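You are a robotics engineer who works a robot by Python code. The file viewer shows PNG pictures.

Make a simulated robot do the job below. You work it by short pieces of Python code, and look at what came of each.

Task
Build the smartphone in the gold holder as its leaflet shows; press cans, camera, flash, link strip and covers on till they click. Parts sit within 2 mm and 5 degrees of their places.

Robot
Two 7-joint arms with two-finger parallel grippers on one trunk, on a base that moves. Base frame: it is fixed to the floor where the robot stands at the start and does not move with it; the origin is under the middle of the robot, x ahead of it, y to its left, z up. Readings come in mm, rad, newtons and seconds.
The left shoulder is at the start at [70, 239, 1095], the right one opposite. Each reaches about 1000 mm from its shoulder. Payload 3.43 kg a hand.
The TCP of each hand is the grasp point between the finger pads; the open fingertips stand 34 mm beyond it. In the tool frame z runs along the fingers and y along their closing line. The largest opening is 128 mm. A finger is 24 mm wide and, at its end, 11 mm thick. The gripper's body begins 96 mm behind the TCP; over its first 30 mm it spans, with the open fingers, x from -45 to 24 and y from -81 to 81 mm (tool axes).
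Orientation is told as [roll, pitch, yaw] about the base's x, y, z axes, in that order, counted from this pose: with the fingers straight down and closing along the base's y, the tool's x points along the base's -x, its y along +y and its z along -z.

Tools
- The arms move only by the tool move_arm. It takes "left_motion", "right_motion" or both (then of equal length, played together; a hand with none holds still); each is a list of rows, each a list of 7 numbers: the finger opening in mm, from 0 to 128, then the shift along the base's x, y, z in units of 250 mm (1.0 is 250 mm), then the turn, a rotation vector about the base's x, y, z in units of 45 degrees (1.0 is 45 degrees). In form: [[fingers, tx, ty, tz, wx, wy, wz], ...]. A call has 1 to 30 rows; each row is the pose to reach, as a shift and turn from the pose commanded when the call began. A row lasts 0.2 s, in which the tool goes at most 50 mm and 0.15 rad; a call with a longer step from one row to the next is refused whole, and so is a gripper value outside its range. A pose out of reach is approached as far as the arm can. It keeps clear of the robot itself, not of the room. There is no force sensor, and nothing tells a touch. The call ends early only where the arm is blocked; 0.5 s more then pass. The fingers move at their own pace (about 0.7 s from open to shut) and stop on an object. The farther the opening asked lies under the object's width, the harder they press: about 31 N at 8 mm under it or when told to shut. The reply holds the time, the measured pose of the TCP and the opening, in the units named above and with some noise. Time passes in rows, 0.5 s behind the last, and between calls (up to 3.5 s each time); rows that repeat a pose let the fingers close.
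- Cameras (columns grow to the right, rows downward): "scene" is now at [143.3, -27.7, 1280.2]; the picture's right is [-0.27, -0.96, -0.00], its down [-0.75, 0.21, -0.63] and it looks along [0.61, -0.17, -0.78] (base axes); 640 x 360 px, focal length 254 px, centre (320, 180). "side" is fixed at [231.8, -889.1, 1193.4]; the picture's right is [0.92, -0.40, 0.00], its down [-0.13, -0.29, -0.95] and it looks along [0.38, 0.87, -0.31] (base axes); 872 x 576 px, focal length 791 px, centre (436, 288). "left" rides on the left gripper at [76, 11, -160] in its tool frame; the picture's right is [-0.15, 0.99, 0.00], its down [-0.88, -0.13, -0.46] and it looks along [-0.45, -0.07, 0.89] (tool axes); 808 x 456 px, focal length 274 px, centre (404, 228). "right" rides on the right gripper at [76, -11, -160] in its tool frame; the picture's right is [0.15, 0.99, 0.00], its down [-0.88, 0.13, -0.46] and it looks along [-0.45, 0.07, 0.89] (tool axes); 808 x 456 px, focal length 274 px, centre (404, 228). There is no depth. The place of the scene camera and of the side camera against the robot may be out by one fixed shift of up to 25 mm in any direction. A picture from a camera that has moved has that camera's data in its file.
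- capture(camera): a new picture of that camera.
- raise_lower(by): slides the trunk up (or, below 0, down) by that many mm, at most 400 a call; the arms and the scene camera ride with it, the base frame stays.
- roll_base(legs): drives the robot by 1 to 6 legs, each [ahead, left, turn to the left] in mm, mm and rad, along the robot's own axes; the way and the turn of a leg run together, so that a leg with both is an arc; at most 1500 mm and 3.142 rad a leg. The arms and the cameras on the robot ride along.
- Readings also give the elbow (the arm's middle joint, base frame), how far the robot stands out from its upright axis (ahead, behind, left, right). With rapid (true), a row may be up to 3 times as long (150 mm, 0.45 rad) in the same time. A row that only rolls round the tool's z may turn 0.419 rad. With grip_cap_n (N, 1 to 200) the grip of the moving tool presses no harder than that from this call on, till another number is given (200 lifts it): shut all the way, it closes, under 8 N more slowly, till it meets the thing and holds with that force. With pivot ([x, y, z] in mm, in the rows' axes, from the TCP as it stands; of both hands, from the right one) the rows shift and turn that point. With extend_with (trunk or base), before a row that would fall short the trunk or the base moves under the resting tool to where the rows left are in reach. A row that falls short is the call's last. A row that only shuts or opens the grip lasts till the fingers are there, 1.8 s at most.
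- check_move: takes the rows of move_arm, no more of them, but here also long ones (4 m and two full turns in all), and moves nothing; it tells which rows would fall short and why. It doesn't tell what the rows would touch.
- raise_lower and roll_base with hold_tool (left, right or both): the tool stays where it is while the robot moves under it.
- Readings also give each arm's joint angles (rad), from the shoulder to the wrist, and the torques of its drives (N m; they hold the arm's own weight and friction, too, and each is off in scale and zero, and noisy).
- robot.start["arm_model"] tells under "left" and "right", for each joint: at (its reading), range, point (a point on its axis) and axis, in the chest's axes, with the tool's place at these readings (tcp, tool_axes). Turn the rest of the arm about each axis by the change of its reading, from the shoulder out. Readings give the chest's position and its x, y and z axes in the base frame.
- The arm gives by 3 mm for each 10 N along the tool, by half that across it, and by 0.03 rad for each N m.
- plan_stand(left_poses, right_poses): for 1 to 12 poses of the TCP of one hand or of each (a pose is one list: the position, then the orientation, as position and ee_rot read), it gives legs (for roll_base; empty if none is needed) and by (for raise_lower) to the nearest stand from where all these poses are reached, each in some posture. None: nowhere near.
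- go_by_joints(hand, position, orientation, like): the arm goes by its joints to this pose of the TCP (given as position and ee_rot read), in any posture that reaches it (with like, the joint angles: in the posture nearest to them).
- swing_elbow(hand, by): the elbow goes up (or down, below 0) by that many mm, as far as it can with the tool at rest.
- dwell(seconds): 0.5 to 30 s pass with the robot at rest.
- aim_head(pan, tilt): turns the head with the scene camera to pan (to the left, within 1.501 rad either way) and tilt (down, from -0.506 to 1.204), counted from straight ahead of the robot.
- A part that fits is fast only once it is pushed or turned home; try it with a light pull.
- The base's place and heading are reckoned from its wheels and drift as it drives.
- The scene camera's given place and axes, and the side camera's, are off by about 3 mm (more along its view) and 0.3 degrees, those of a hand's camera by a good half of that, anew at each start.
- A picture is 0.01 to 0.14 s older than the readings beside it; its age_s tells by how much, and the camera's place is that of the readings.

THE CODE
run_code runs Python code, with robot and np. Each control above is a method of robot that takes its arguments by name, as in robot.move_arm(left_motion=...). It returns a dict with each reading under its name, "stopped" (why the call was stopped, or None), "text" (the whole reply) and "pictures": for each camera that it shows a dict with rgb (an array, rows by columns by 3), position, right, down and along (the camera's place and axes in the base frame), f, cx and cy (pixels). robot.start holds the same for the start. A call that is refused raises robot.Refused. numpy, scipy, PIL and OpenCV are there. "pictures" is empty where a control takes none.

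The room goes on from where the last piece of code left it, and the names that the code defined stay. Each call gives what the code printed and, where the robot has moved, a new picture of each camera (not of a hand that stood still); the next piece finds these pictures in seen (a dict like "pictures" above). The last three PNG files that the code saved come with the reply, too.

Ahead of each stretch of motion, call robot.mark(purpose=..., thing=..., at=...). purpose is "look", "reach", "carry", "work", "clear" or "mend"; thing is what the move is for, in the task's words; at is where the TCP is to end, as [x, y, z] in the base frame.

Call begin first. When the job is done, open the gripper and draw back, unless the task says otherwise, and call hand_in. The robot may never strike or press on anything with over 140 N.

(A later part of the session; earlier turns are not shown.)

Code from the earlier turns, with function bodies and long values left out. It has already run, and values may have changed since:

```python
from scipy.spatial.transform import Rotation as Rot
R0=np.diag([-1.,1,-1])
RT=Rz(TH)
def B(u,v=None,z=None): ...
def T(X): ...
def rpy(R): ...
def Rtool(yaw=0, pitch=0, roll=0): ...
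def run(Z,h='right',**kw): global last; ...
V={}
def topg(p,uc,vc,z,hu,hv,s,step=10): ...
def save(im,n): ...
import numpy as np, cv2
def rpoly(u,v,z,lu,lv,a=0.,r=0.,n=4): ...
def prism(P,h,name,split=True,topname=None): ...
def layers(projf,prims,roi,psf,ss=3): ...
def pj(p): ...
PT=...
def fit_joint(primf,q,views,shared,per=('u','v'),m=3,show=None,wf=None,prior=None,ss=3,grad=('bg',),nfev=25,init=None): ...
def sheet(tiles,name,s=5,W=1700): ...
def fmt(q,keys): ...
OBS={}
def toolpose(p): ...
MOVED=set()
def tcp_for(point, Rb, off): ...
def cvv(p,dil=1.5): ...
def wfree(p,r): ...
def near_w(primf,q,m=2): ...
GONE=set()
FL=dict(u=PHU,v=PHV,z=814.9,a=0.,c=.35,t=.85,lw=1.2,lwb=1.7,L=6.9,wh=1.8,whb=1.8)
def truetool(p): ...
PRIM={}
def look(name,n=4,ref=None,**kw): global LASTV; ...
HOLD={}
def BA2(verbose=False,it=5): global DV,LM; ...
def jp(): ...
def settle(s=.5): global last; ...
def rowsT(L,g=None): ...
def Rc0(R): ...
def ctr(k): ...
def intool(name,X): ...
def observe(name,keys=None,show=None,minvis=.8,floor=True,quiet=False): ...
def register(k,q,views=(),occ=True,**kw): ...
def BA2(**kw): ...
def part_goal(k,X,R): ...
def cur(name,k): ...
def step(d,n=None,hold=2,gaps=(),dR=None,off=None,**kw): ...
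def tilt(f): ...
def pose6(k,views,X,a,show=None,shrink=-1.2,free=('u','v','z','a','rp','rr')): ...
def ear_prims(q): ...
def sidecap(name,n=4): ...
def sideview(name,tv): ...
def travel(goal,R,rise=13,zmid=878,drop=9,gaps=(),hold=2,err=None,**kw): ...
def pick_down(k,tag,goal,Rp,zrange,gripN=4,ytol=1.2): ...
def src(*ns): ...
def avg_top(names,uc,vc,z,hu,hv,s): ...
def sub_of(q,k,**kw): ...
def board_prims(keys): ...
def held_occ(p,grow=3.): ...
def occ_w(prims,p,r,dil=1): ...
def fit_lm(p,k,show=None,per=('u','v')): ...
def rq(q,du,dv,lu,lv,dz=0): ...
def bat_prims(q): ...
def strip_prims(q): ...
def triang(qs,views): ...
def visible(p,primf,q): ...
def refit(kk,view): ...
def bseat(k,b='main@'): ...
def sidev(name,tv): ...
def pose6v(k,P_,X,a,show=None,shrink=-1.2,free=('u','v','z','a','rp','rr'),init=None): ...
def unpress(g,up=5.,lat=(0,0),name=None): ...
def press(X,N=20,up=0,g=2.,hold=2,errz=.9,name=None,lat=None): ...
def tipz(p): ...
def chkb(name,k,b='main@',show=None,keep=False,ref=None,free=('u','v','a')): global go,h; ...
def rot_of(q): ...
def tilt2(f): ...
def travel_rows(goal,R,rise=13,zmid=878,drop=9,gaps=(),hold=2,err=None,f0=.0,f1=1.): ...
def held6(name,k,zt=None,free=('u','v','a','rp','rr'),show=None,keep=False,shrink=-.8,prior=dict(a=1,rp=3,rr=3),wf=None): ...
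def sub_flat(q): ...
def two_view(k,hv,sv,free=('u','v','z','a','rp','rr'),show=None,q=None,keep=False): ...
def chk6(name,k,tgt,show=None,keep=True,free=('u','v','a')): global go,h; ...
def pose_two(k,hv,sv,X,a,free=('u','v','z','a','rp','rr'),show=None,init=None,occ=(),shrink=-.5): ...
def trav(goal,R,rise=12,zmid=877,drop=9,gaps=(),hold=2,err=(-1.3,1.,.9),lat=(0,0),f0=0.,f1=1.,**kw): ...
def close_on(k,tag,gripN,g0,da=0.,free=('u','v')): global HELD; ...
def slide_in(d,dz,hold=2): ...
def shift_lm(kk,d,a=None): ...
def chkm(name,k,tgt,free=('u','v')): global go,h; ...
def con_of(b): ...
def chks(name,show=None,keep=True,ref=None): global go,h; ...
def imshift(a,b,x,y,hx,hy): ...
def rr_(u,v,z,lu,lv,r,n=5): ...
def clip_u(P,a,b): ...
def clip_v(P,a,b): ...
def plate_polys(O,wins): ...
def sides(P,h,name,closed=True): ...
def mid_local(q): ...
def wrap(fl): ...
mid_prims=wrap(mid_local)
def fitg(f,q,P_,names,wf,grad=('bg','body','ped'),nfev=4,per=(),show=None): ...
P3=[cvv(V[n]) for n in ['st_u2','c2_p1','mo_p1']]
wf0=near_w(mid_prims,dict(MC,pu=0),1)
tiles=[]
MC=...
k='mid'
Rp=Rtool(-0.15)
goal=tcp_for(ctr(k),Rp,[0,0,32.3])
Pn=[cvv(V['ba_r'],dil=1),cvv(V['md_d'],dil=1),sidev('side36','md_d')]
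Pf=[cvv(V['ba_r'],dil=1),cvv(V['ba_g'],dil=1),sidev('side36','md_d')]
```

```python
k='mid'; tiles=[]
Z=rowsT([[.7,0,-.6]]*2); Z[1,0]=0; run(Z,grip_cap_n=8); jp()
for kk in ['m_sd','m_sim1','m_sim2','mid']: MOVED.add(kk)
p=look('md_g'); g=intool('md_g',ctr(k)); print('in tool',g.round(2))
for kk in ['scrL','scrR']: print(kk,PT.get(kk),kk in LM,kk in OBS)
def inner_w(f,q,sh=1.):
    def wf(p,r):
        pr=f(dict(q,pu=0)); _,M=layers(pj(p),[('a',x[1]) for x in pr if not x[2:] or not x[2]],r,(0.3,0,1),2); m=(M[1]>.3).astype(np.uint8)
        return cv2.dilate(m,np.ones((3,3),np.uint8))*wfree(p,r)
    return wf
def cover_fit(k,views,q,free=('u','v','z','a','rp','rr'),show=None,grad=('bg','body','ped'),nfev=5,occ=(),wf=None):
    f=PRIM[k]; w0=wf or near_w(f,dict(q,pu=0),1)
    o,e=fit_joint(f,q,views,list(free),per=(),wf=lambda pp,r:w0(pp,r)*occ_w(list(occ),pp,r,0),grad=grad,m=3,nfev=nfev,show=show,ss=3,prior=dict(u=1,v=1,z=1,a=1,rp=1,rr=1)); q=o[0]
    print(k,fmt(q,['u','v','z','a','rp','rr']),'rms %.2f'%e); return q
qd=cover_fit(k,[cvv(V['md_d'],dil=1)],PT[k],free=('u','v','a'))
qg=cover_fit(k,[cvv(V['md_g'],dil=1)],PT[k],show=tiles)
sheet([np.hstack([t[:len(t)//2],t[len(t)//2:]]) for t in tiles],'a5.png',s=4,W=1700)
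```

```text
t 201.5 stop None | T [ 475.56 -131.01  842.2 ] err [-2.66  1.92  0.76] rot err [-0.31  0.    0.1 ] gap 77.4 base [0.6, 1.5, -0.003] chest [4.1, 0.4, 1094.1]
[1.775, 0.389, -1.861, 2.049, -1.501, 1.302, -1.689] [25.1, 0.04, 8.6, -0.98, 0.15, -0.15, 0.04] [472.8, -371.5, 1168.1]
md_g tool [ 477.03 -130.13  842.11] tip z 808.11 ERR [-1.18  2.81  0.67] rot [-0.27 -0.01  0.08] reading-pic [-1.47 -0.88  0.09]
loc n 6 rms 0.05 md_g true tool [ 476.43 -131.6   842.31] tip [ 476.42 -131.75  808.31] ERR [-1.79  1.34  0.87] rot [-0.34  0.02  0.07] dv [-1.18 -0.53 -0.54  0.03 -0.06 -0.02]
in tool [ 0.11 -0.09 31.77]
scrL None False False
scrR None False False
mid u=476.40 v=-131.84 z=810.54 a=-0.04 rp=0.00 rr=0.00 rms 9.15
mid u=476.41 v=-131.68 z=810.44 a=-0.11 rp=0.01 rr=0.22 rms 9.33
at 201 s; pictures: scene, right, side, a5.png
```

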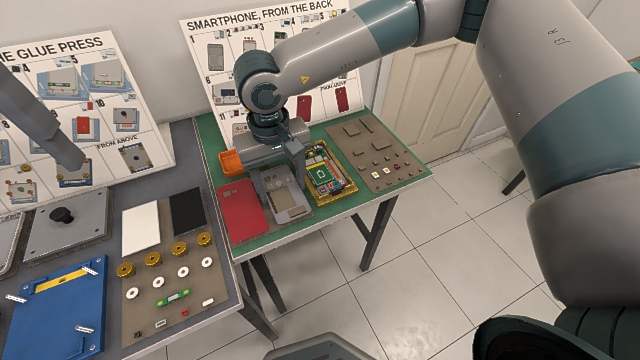

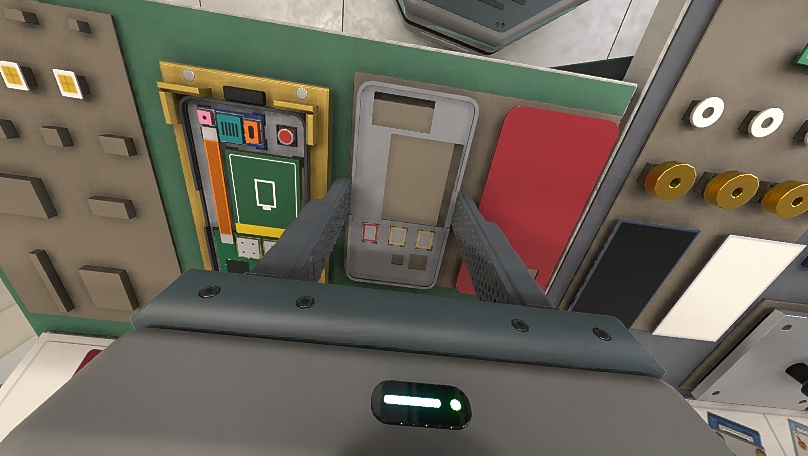

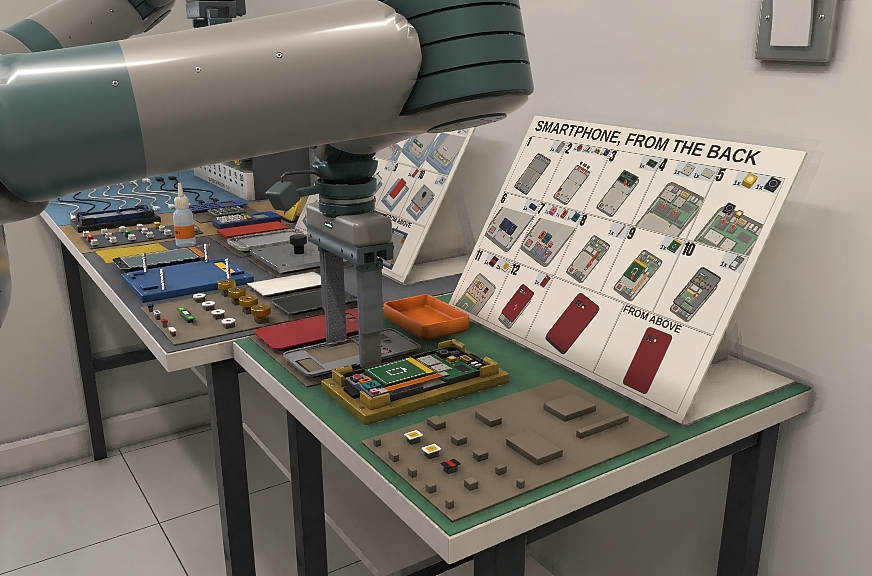

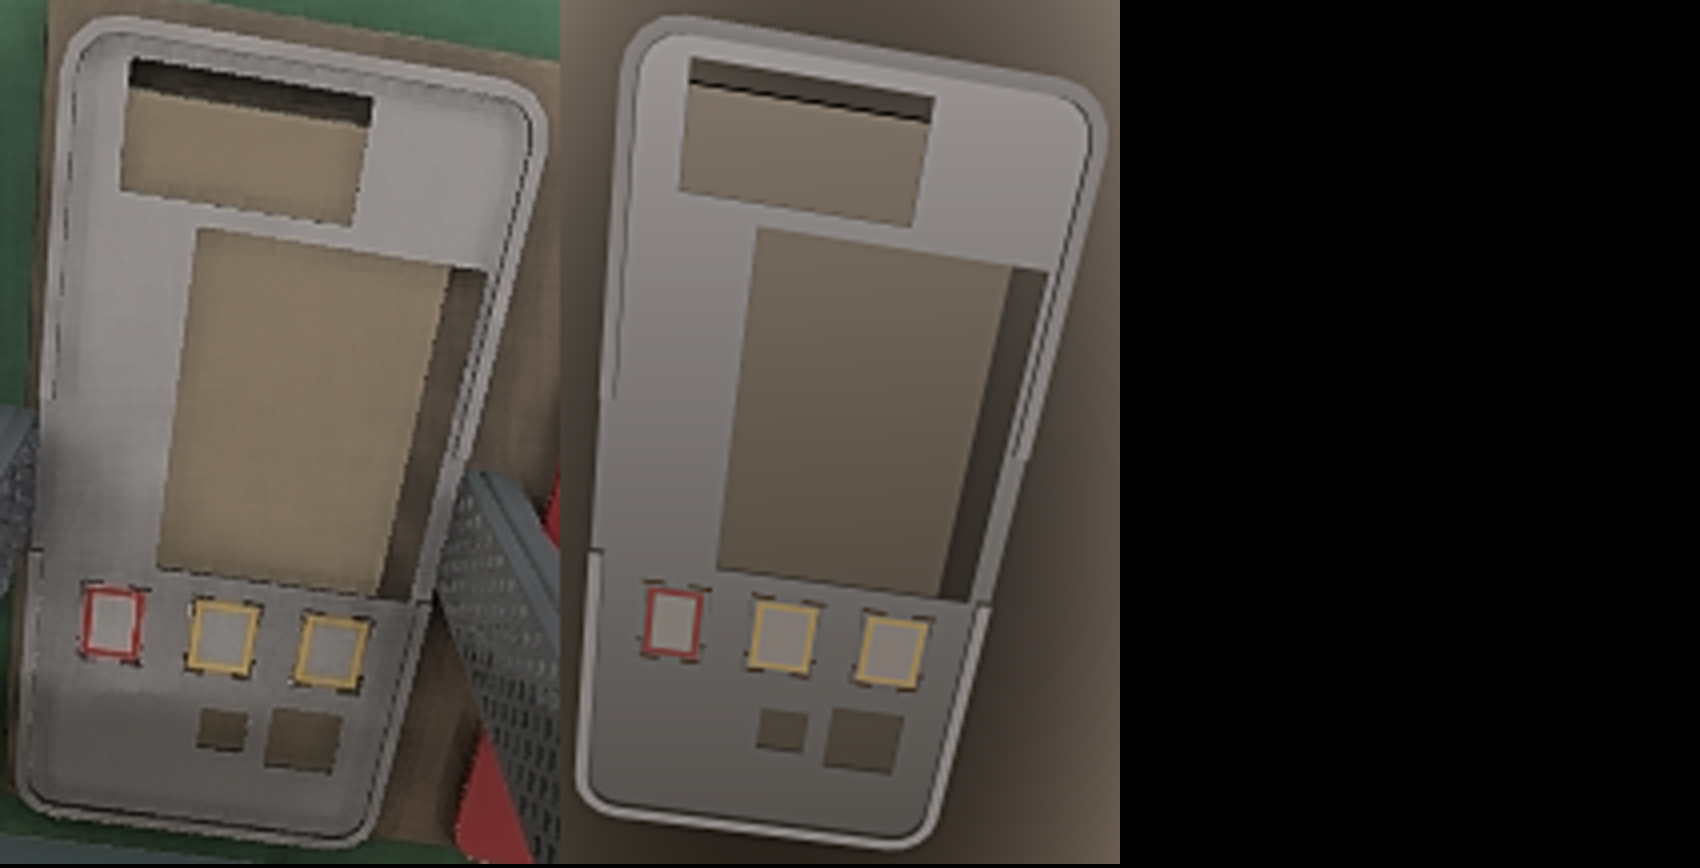

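```python
pos,R=truetool(V['md_g']); Xg=np.array([qg['u'],qg['v'],qg['z']+.05])
HOLD['mid']=dict(off=(B(Xg)-pos)@R,Rr=R.T@RT@rot_of(qg),da=qg['a']-np.degrees(rpy(RT.T@R)[2])); HELD='mid'; print(HOLD['mid']['off'].round(2),HOLD['mid']['da'],np.degrees(Rot.from_matrix(R0.T@HOLD['mid']['Rr']).as_rotvec()).round(2))
save(topg(cvv(V['st_u2']),450,-350,809.4,90,160,5,20).astype(np.uint8),'a6.png')
save(np.vstack([topg(cvv(V[n]),425,-239,z,30,60,12,5) for n,z in [('st_u2',812),('ba_r',812)]]).astype(np.uint8),'a7.png')
for kk in ['flash','motor','sensor','fcam','cam','mic','usb','spk','can1','can2','sub','main','bat','strip','ear']:
    print(kk,fmt(PT[kk],['u','v','z','h','pu','pv','ph']))
```

```text
[ 0.01  0.06 31.82] -0.023488621122059933 [ 0.48 -0.   -0.02]
flash u=396.11 v=-458.37 z=814.41 h=5.00 pu=5.57 pv=5.38 ph=7.14
motor u=439.38 v=-214.19 z=818.16 h=4.10 pu=0.00 pv=6.70 ph=7.40
sensor u=395.96 v=-399.21 z=814.44 h=4.40 pu=5.49 pv=7.26 ph=7.04
fcam u=396.43 v=-334.60 z=813.69 h=4.40 pu=5.66 pv=5.40 ph=7.05
cam u=428.62 v=-444.04 z=815.39 h=6.00 pu=9.16 pv=8.85 ph=7.01
mic u=464.53 v=-467.58 z=814.00 h=4.50 pu=5.24 pv=5.01 ph=7.04
usb u=464.60 v=-439.90 z=813.98 h=4.50 pu=9.24 pv=5.48 ph=6.97
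spk u=464.65 v=-408.92 z=813.97 h=4.54 pu=10.91 pv=9.61 ph=6.99
can1 u=464.69 v=-373.97 z=811.33 h=1.95 pu=11.50 pv=11.06 ph=6.84
can2 u=464.76 v=-333.99 z=811.33 h=1.98 pu=11.69 pv=16.73 ph=6.77
sub u=499.02 v=-354.45 z=808.74 h=2.90
main u=515.18 v=-425.75 z=812.30 h=2.82
bat u=600.11 v=-382.54 z=815.23 h=5.60
strip u=600.00 v=-430.97 z=811.24 h=1.60 pu=66.91 pv=6.22
ear u=596.69 v=-341.01 z=806.76 h=4.40
at 201 s; pictures: a6.png, a7.png
```

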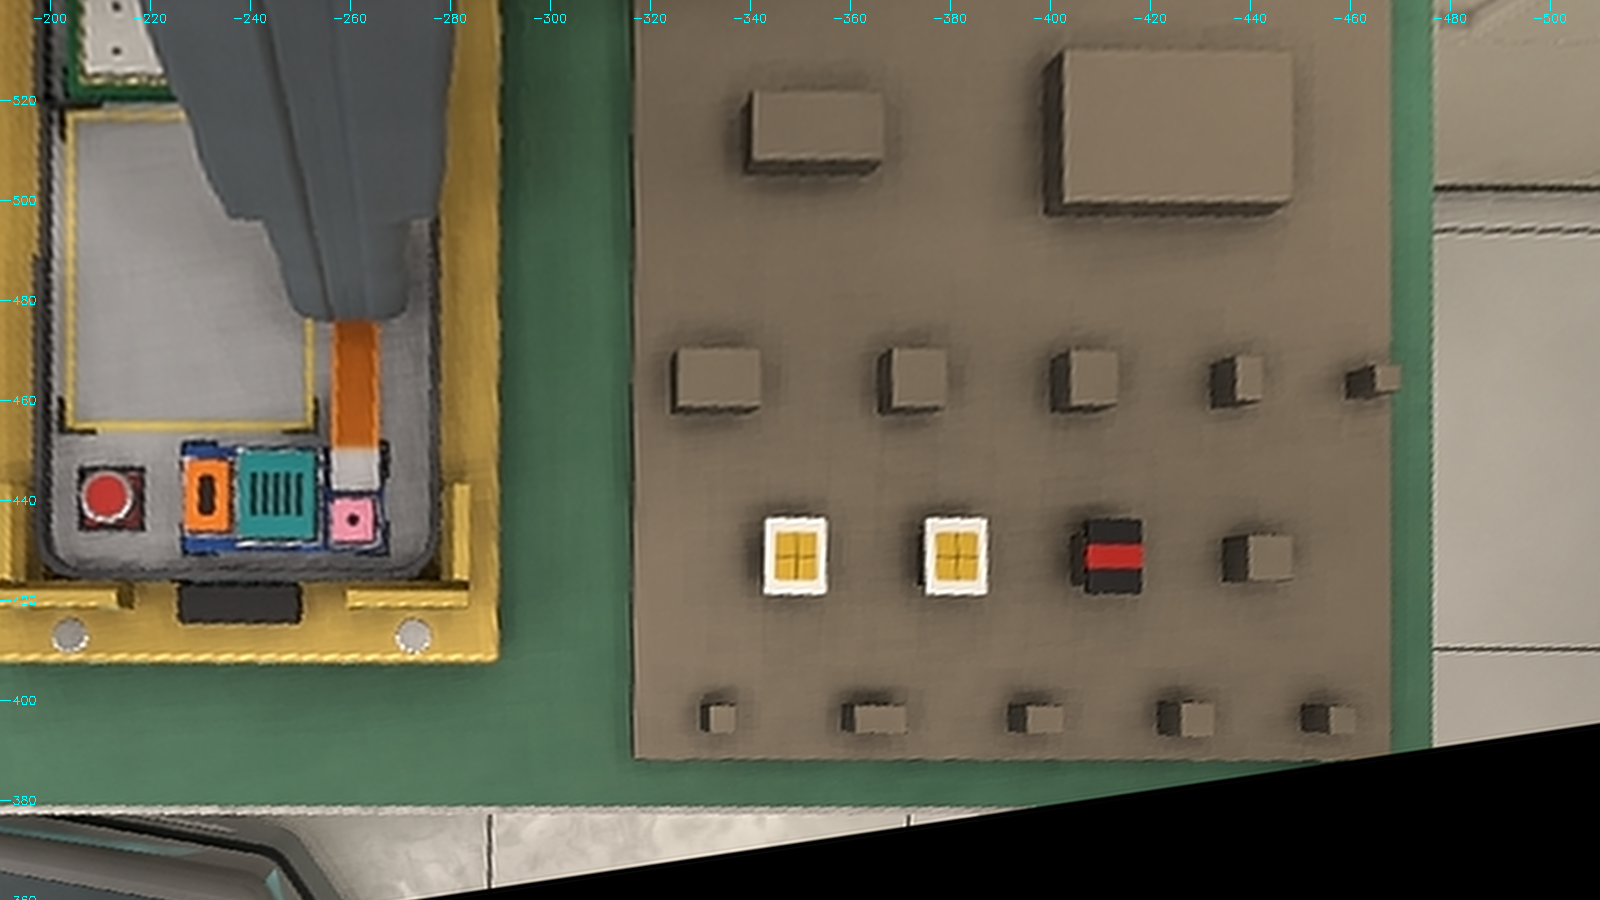

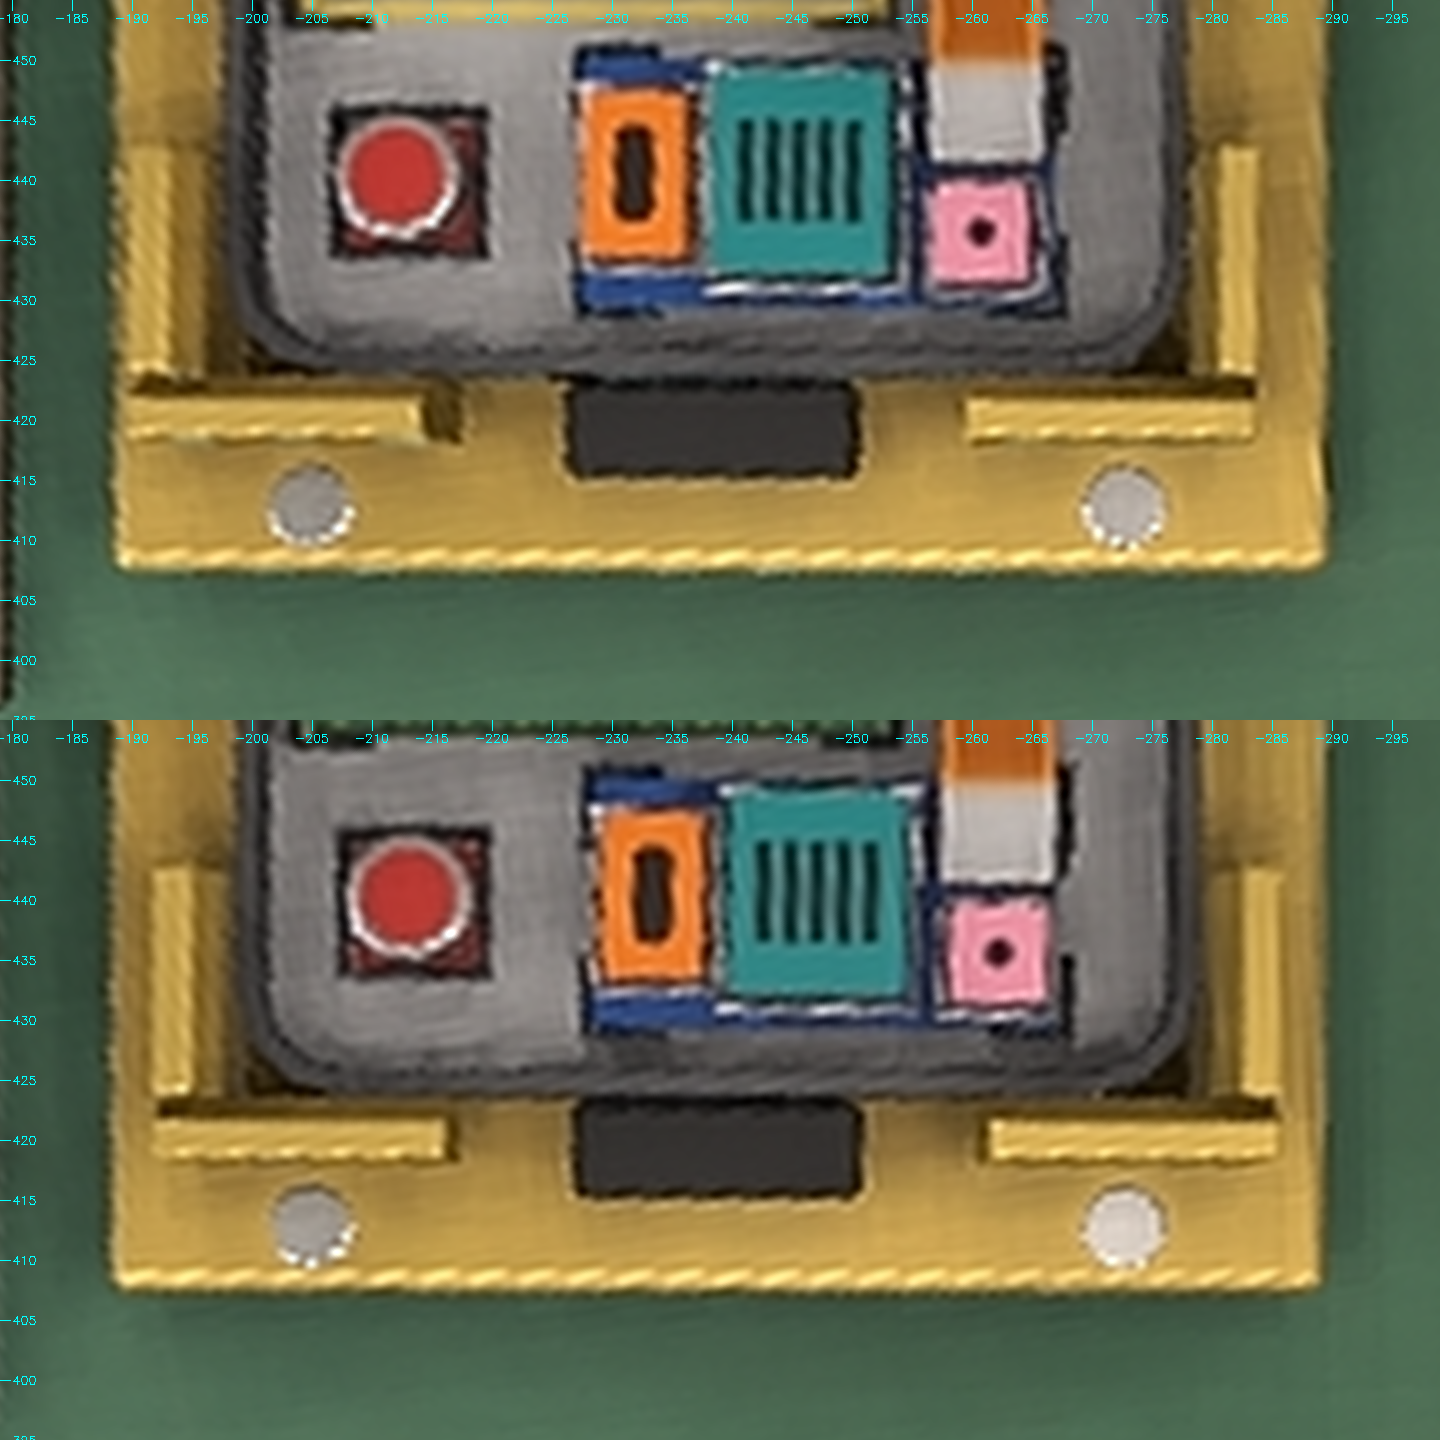

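```python
def add_lm(name,q,f,vs,free=('u','v','z','lu','lv'),show=None,minvis=.9):
    P_=[cvv(V[n]) for n in vs]; ok=[i for i,p in enumerate(P_) if visible(p,f,q)>minvis]; P_=[P_[i] for i in ok]
    for it in range(2):
        o,e=fit_joint(f,q,P_,list(free),per=(),wf=near_w(f,q,2),m=3,nfev=8,show=show if it else None,prior={n:2. for n in free}); q=o[0]
    res=[]
    PT[name]=q; PRIM[name]=f; LM[name]=ctr(name); OBS[name]={}
    for p in P_:
        a=fit_lm(p,name); res.append([a['u']-q['u'],a['v']-q['v']])
    print(name,len(ok),fmt(q,free),'rms %.1f'%e,'res',np.round(res,2).tolist()); return q
def ped_prims(q): return prism(rpoly(q['u'],q['v'],q['z'],q['lu'],q['lv'],q['a']),q['h'],'ped')
HELD=None
vs=['st_u2','ba_r','md_d','us_r','st_h','ba_g','sp_h']; tiles=[]
for nm,u_,v_,lu_,lv_ in [('k_can2',464.6,-334.1,11.9,16.8),('k_can1',464.6,-374.1,11.9,11.2),('k_spk',464.6,-409,11.2,9.8),('k_sub',515,-353.8,14,26.6),('k_main',515,-425.8,30.8,46.2),('k_ear',396.2,-366,5.6,11.2),('k_fcam',396.2,-334.7,5.6,5.6)]:
    add_lm(nm,dict(kind='box',u=u_,v=v_,z=809.4,a=0.,lu=lu_,lv=lv_,h=7.),ped_prims,vs,show=tiles if nm in('k_can2','k_sub') else None)
add_lm('k_clamp',dict(kind='box',u=419.3,v=-238.5,z=816.,a=-.2,lu=8.,lv=24.,h=4.5),ped_prims,['st_u2','ba_r','md_d','us_r','sp_h','us_h','mi_h'],show=tiles)
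HELD='mid'
sheet(tiles,'a8.png',s=5)
```

```text
k_can2 5 u=464.58 v=-334.05 z=809.20 lu=11.59 lv=16.54 rms 4.0 res [[0.02, 0.09], [-0.03, -0.02], [0.01, -0.03], [0.05, -0.01], [-0.02, -0.05]]
k_can1 4 u=464.55 v=-373.99 z=809.29 lu=11.64 lv=10.90 rms 4.3 res [[0.01, 0.0], [-0.05, -0.02], [0.04, 0.03], [-0.02, -0.01]]
k_spk 4 u=464.40 v=-408.60 z=809.84 lu=11.03 lv=9.46 rms 11.2 res [[0.02, 0.0], [-0.04, 0.02], [-0.23, -0.98], [1.81, 0.26]]
k_sub 5 u=515.09 v=-353.94 z=809.23 lu=13.81 lv=26.50 rms 4.4 res [[-0.04, 0.08], [-0.05, 0.0], [0.03, -0.02], [0.04, 0.07], [-0.01, -0.09]]
k_main 4 u=515.01 v=-425.91 z=809.15 lu=30.61 lv=45.90 rms 3.6 res [[0.02, 0.07], [-0.01, -0.02], [0.04, 0.13], [-0.03, -0.1]]
k_ear 4 u=396.14 v=-366.27 z=809.04 lu=5.42 lv=10.09 rms 5.1 res [[0.07, 0.03], [-0.02, -0.02], [-0.0, -0.02], [-0.03, -0.0]]
k_fcam 5 u=396.20 v=-334.74 z=809.16 lu=5.42 lv=5.31 rms 5.6 res [[0.02, 0.04], [-0.01, -0.01], [0.01, -0.05], [-0.03, 0.03], [0.01, -0.03]]
k_clamp 7 u=419.43 v=-238.79 z=816.16 lu=8.46 lv=23.37 rms 13.1 res [[-0.02, 0.02], [-0.03, -0.04], [-0.01, 0.04], [0.09, -0.1], [0.03, 0.1], [0.01, -0.05], [-0.03, -0.29]]
at 201 s; pictures: a8.png
```

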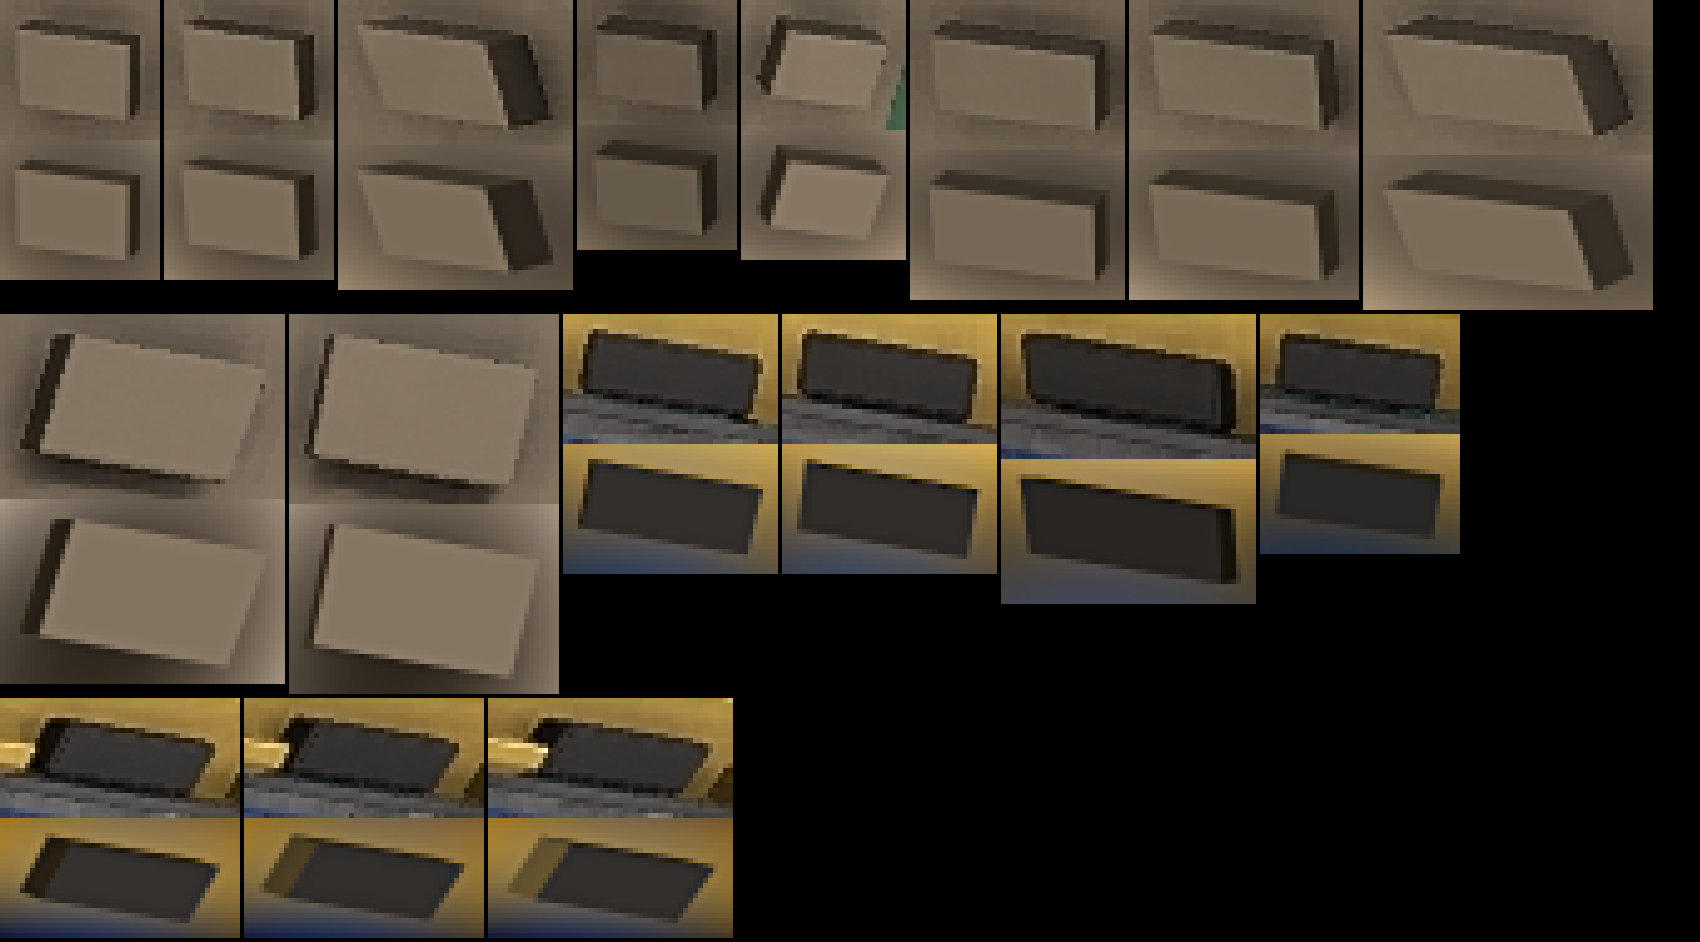

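```python
HELD=None
add_lm('k_spk',dict(kind='box',u=464.6,v=-409.,z=809.25,a=0.,lu=11.,lv=9.6,h=7.),ped_prims,['st_u2','ba_r','md_d','st_d','st_p1'])
GONE.add('k_clamp')
def scr_prims(q):
    t=np.radians(np.arange(0,361,15)); c=np.array([q['u'],q['v'],q['z']]); D=lambda r:c+np.c_[r*np.cos(t),r*np.sin(t),0*t]; O=D(q['lu']/2); I=D(q['lu']/2-1.)
    return [('e%d'%(i//3),np.array([I[i],O[i],O[i+1],I[i+1]])) for i in range(24)]+[('body',I[:-1])]
tiles=[]
for nm,v_ in[('k_scrL',-204.6),('k_scrR',-272.6)]:
    add_lm(nm,dict(kind='round',u=412.8,v=v_,z=812.,a=0.,lu=7.,lv=7.,h=.5),scr_prims,['st_u2','ba_r','md_d','us_r','sp_h','us_h','ph0'],free=('u','v','z','lu'),show=tiles)
def red_local(q):
    O=rr_(0,0,0,q['lu'],q['lv'],q['r']); wins=[(q[w+'_u'],q[w+'_v'],q[w+'_lu'],q[w+'_lv']) for w in('wc','wf')]; out=[]
    if q.get('pu'): out+=[('ped',rpoly(0,0,-q['h'],q['pu'],q['pv']))]
    out+=sides(O,q['h'],'s')
    for w in wins: out+=sides(rpoly(w[0],w[1],0,w[2],w[3])[::-1],q['h'],'s')
    return out+[('body',P) for P in plate_polys(O,wins)]
red_prims=wrap(red_local)
RC=dict(kind='box',u=476.3,v=-35.9,z=811.,a=0.,rp=0.,rr=0.,lu=154.1,lv=78.,r=9.46,h=1.6,wc_u=51.,wc_v=20.,wc_lu=15.,wc_lv=15.,wf_u=51.,wf_v=3.,wf_lu=10.,wf_lv=10.,pu=135.4,pv=57.5)
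P3=[cvv(V[n]) for n in ['st_u2','ba_r','md_d','mo_p1']]
RC=fitg(red_prims,RC,P3,['u','v','z','a','h'],near_w(red_prims,dict(RC,pu=0),2),grad=('bg','body'),nfev=5)
HELD='mid'
sheet(tiles,'a9.png',s=6)
```

```text
k_spk 3 u=464.51 v=-408.89 z=809.38 lu=10.98 lv=9.40 rms 3.9 res [[0.01, 0.03], [-0.05, -0.02], [0.03, -0.01]]
k_scrL 7 u=412.91 v=-204.43 z=811.75 lu=7.19 rms 13.8 res [[-0.2, -0.38], [0.04, -0.55], [0.28, -0.21], [-0.36, -0.25], [-0.11, 0.08], [0.14, 0.23], [0.25, -0.08]]
k_scrR 6 u=413.08 v=-272.36 z=812.03 lu=7.10 rms 12.4 res [[-0.09, -0.18], [-0.02, 0.08], [0.04, 0.17], [-0.32, -0.07], [0.03, 0.1], [0.02, 0.06]]
19s rms 4.38 u=476.74 v=-35.52 z=810.66 a=-0.01 h=1.70
at 201 s; pictures: a9.png
```

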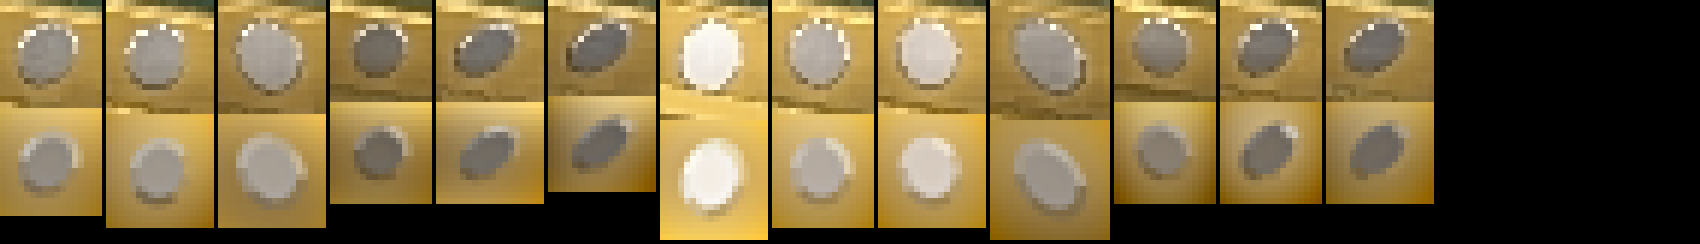

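```python
HELD=None; GONE.update(['k_scrL','k_scrR']); tiles=[]
P3=[cvv(V[n]) for n in ['st_u2','ba_r','md_d','mo_p1','c2_p1'][:4]]
RC=fitg(red_prims,RC,P3,['u','v','z','lu','lv','wc_u','wc_v','wf_u','wf_v','h'],near_w(red_prims,dict(RC,pu=0),2),grad=('bg','body'),nfev=4,show=tiles)
sheet([np.hstack([t[:len(t)//2],t[len(t)//2:]]) for t in tiles],'a10.png',s=2,W=1700)
def rwin_prims(q):
    out=[]
    for dv_,l in((8.5,15.),(-8.5,10.)):
        P=rpoly(q['u'],q['v']+dv_,q['z'],l,l); out+=[('in',P)]+sides(P[::-1],q['h'],'s')
    O=rpoly(q['u'],q['v']+1.25,q['z'],21,35.5); out+=[('bg',P) for P in plate_polys(O,[(q['u'],q['v']+8.5,15,15),(q['u'],q['v']-8.5,10,10)])]
    return out
tiles=[]
add_lm('k_rwin',dict(kind='box',u=RC['u']+51,v=RC['v']+11.5,z=RC['z'],a=0.,lu=15.,lv=30.,h=RC['h']),rwin_prims,['st_u2','ba_r','ph0','mo_p1','sb_p1','mb_p1'],free=('u','v','z','h'),show=tiles)
HELD='mid'
sheet(tiles,'a11.png',s=5)
```

```text
30s rms 4.29 u=476.79 v=-35.44 z=810.56 lu=154.17 lv=78.05 wc_u=51.04 wc_v=20.00 wf_u=51.06 wf_v=2.97 h=1.68
k_rwin 6 u=527.68 v=-24.19 z=810.68 h=1.52 rms 5.1 res [[-0.01, -0.04], [0.01, -0.11], [-0.11, -0.0], [0.15, 0.16], [-0.01, -0.11], [-0.12, 0.0]]
at 201 s; pictures: a10.png, a11.png
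```

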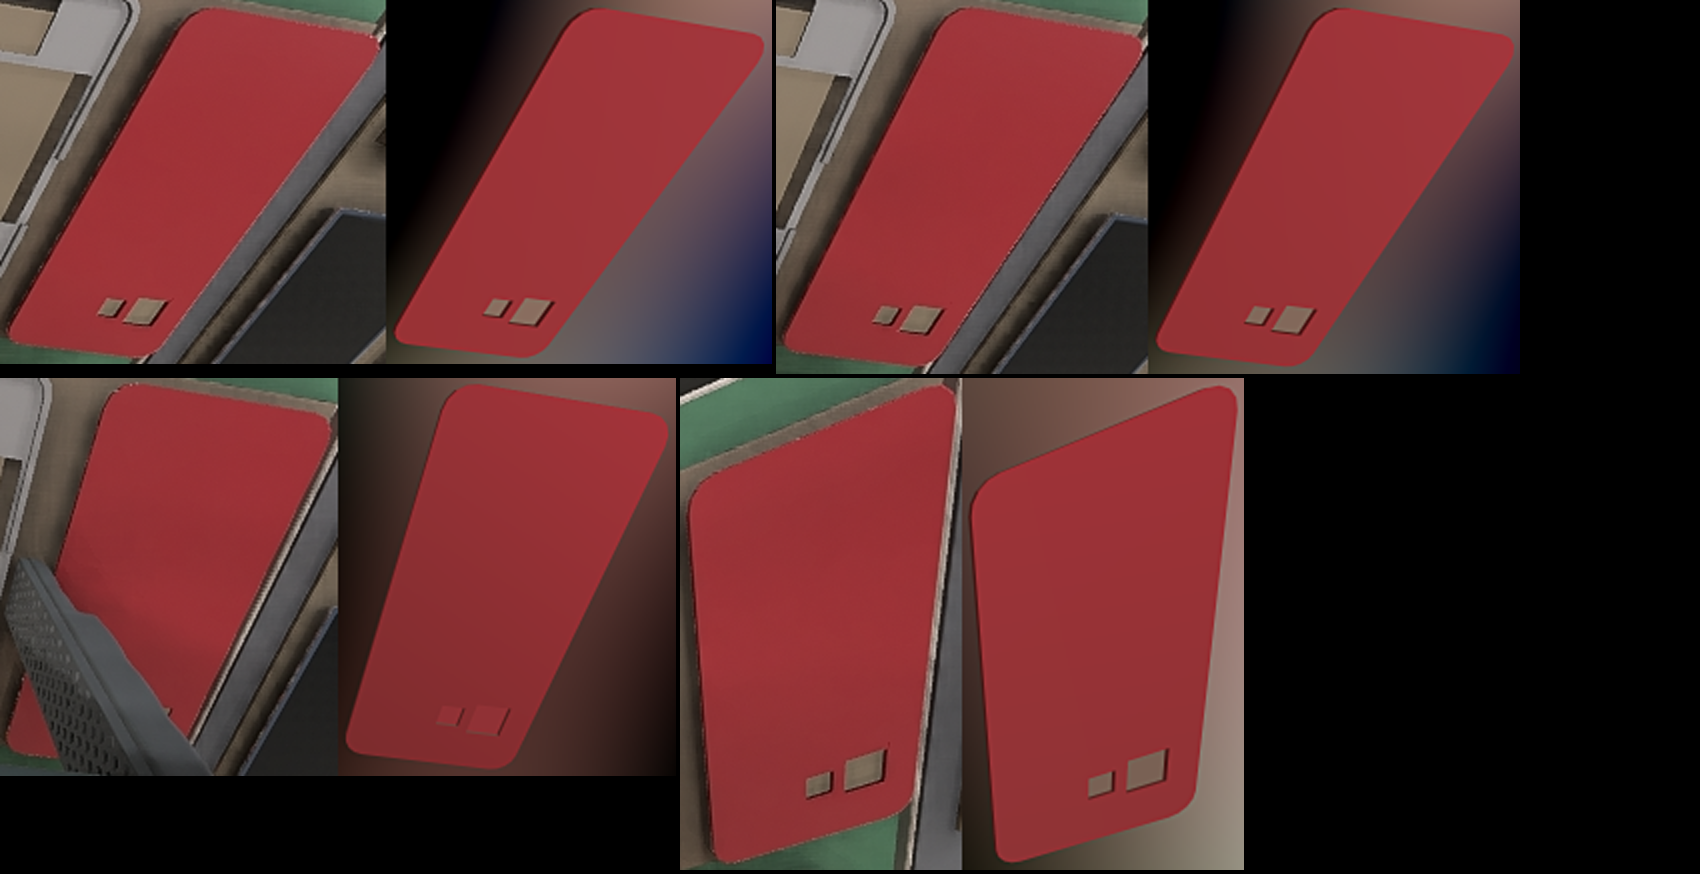

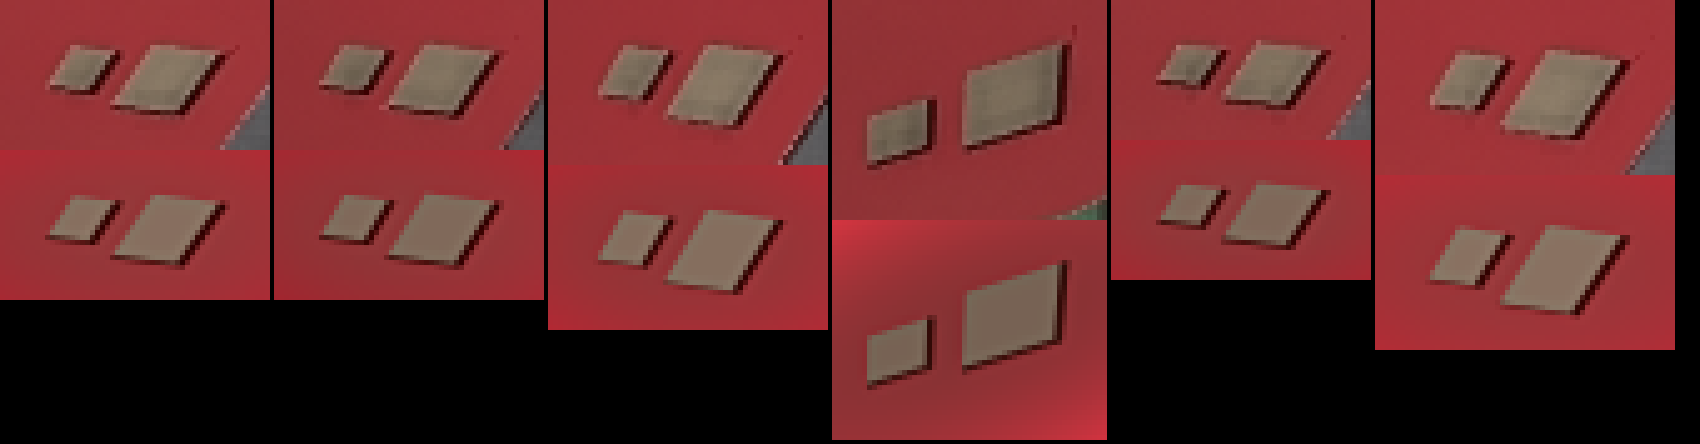

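```python
PT['red']=dict(RC,u=476.65,v=-35.65,z=810.7,h=1.5); PRIM['red']=red_prims
def hpose(k,p,true=True):
    pos,R=truetool(p) if true else toolpose(p); H=HOLD[k]; X=T(pos+R@H['off']); e3=Rot.from_matrix(RT.T@R@H['Rr']).as_euler('xyz',degrees=True)
    return dict(PT[k],u=X[0],v=X[1],z=X[2],rr=e3[0],rp=e3[1],a=e3[2],pu=0)
held_occ0=held_occ
def held_occ(p,grow=3.):
    if HELD in('mid','red'):
        if p['cam']!='right': return []
        return [('o',)+tuple(x[1:]) for x in PRIM[HELD](hpose(HELD,p,False))]
    return held_occ0(p,grow)
GONE.update(['motor@','can1@','can2@','main@','fcam@','ear@','sensor@','p_motor','p_sub','p_main','p_fcam','p_ear','p_sensor','p_bat'])
def cover_goal(k,X,a):
    R=RT@Rot.from_euler('z',a,degrees=True).as_matrix()@HOLD[k]['Rr'].T; return B(np.array(X,float))-R@HOLD[k]['off'],R
k='mid'; HOLD[k]['Rr']=Rot.from_rotvec(Rot.from_matrix(R0.T@HOLD[k]['Rr']).as_rotvec()*.6).as_matrix(); HOLD[k]['Rr']=R0@HOLD[k]['Rr']
tg=np.array([FL['u'],FL['v'],FL['z']+6.1]); goal,Rq=cover_goal(k,tg+[0,0,7.5],FL['a']); print(T(goal).round(2),np.degrees(rpy(RT.T@Rq)).round(2))
robot.mark(purpose='carry',thing='grey mid cover',at=cover_goal(k,tg+[0,0,1.2],FL['a'])[0].tolist())
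trav(goal,Rq,rise=22,zmid=873,drop=7,err=(-1.2,1.0,.8))
p=look('md_p1',ref='ba_r'); sidecap('side37'); tiles=[]
q0=hpose(k,p); print('expected',fmt(q0,['u','v','z','a','rp','rr']))
q=cover_fit(k,[cvv(p,dil=1)],q0,show=tiles,wf=inner_w(mid_prims,q0),grad=('bg','body'))
save(np.vstack([cv2.resize(V['side37']['rgb'][330:425,320:520].astype(np.uint8),None,fx=8,fy=8,interpolation=cv2.INTER_CUBIC)]),'b.png')
sheet([np.hstack([t[:len(t)//2],t[len(t)//2:]]) for t in tiles],'a.png',s=4,W=1700)
```

```text
[ 500.28 -238.62  858.87] [-0.29  0.   -0.27]
rows 8
t 203.6 stop None | T [ 500.61 -238.72  859.7 ] err [-0.87  0.9   1.63] rot err [-0.02 -0.    0.22] gap 77.3 base [0.6, 1.5, -0.003] chest [4.5, 0.0, 1094.4]
md_p1 tool [ 499.64 -238.84  859.12] tip z 825.12 ERR [-1.84  0.78  1.04] rot [0.08 0.07 0.17] reading-pic [0.97 0.11 0.58]
loc n 16 rms 0.04 md_p1 true tool [ 500.13 -239.34  858.82] tip [ 500.12 -239.45  824.82] ERR [-1.35  0.28  0.75] rot [0.02 0.01 0.18] dv [-0.41  0.08  0.45 -0.05 -0.05 -0.04]
expected u=500.11 v=-239.38 z=827.00 a=-0.10 rp=0.01 rr=0.10
mid u=500.13 v=-239.39 z=827.01 a=-0.08 rp=-0.03 rr=0.52 rms 9.57
at 204 s; pictures: scene, right, side, b.png, a.png
```

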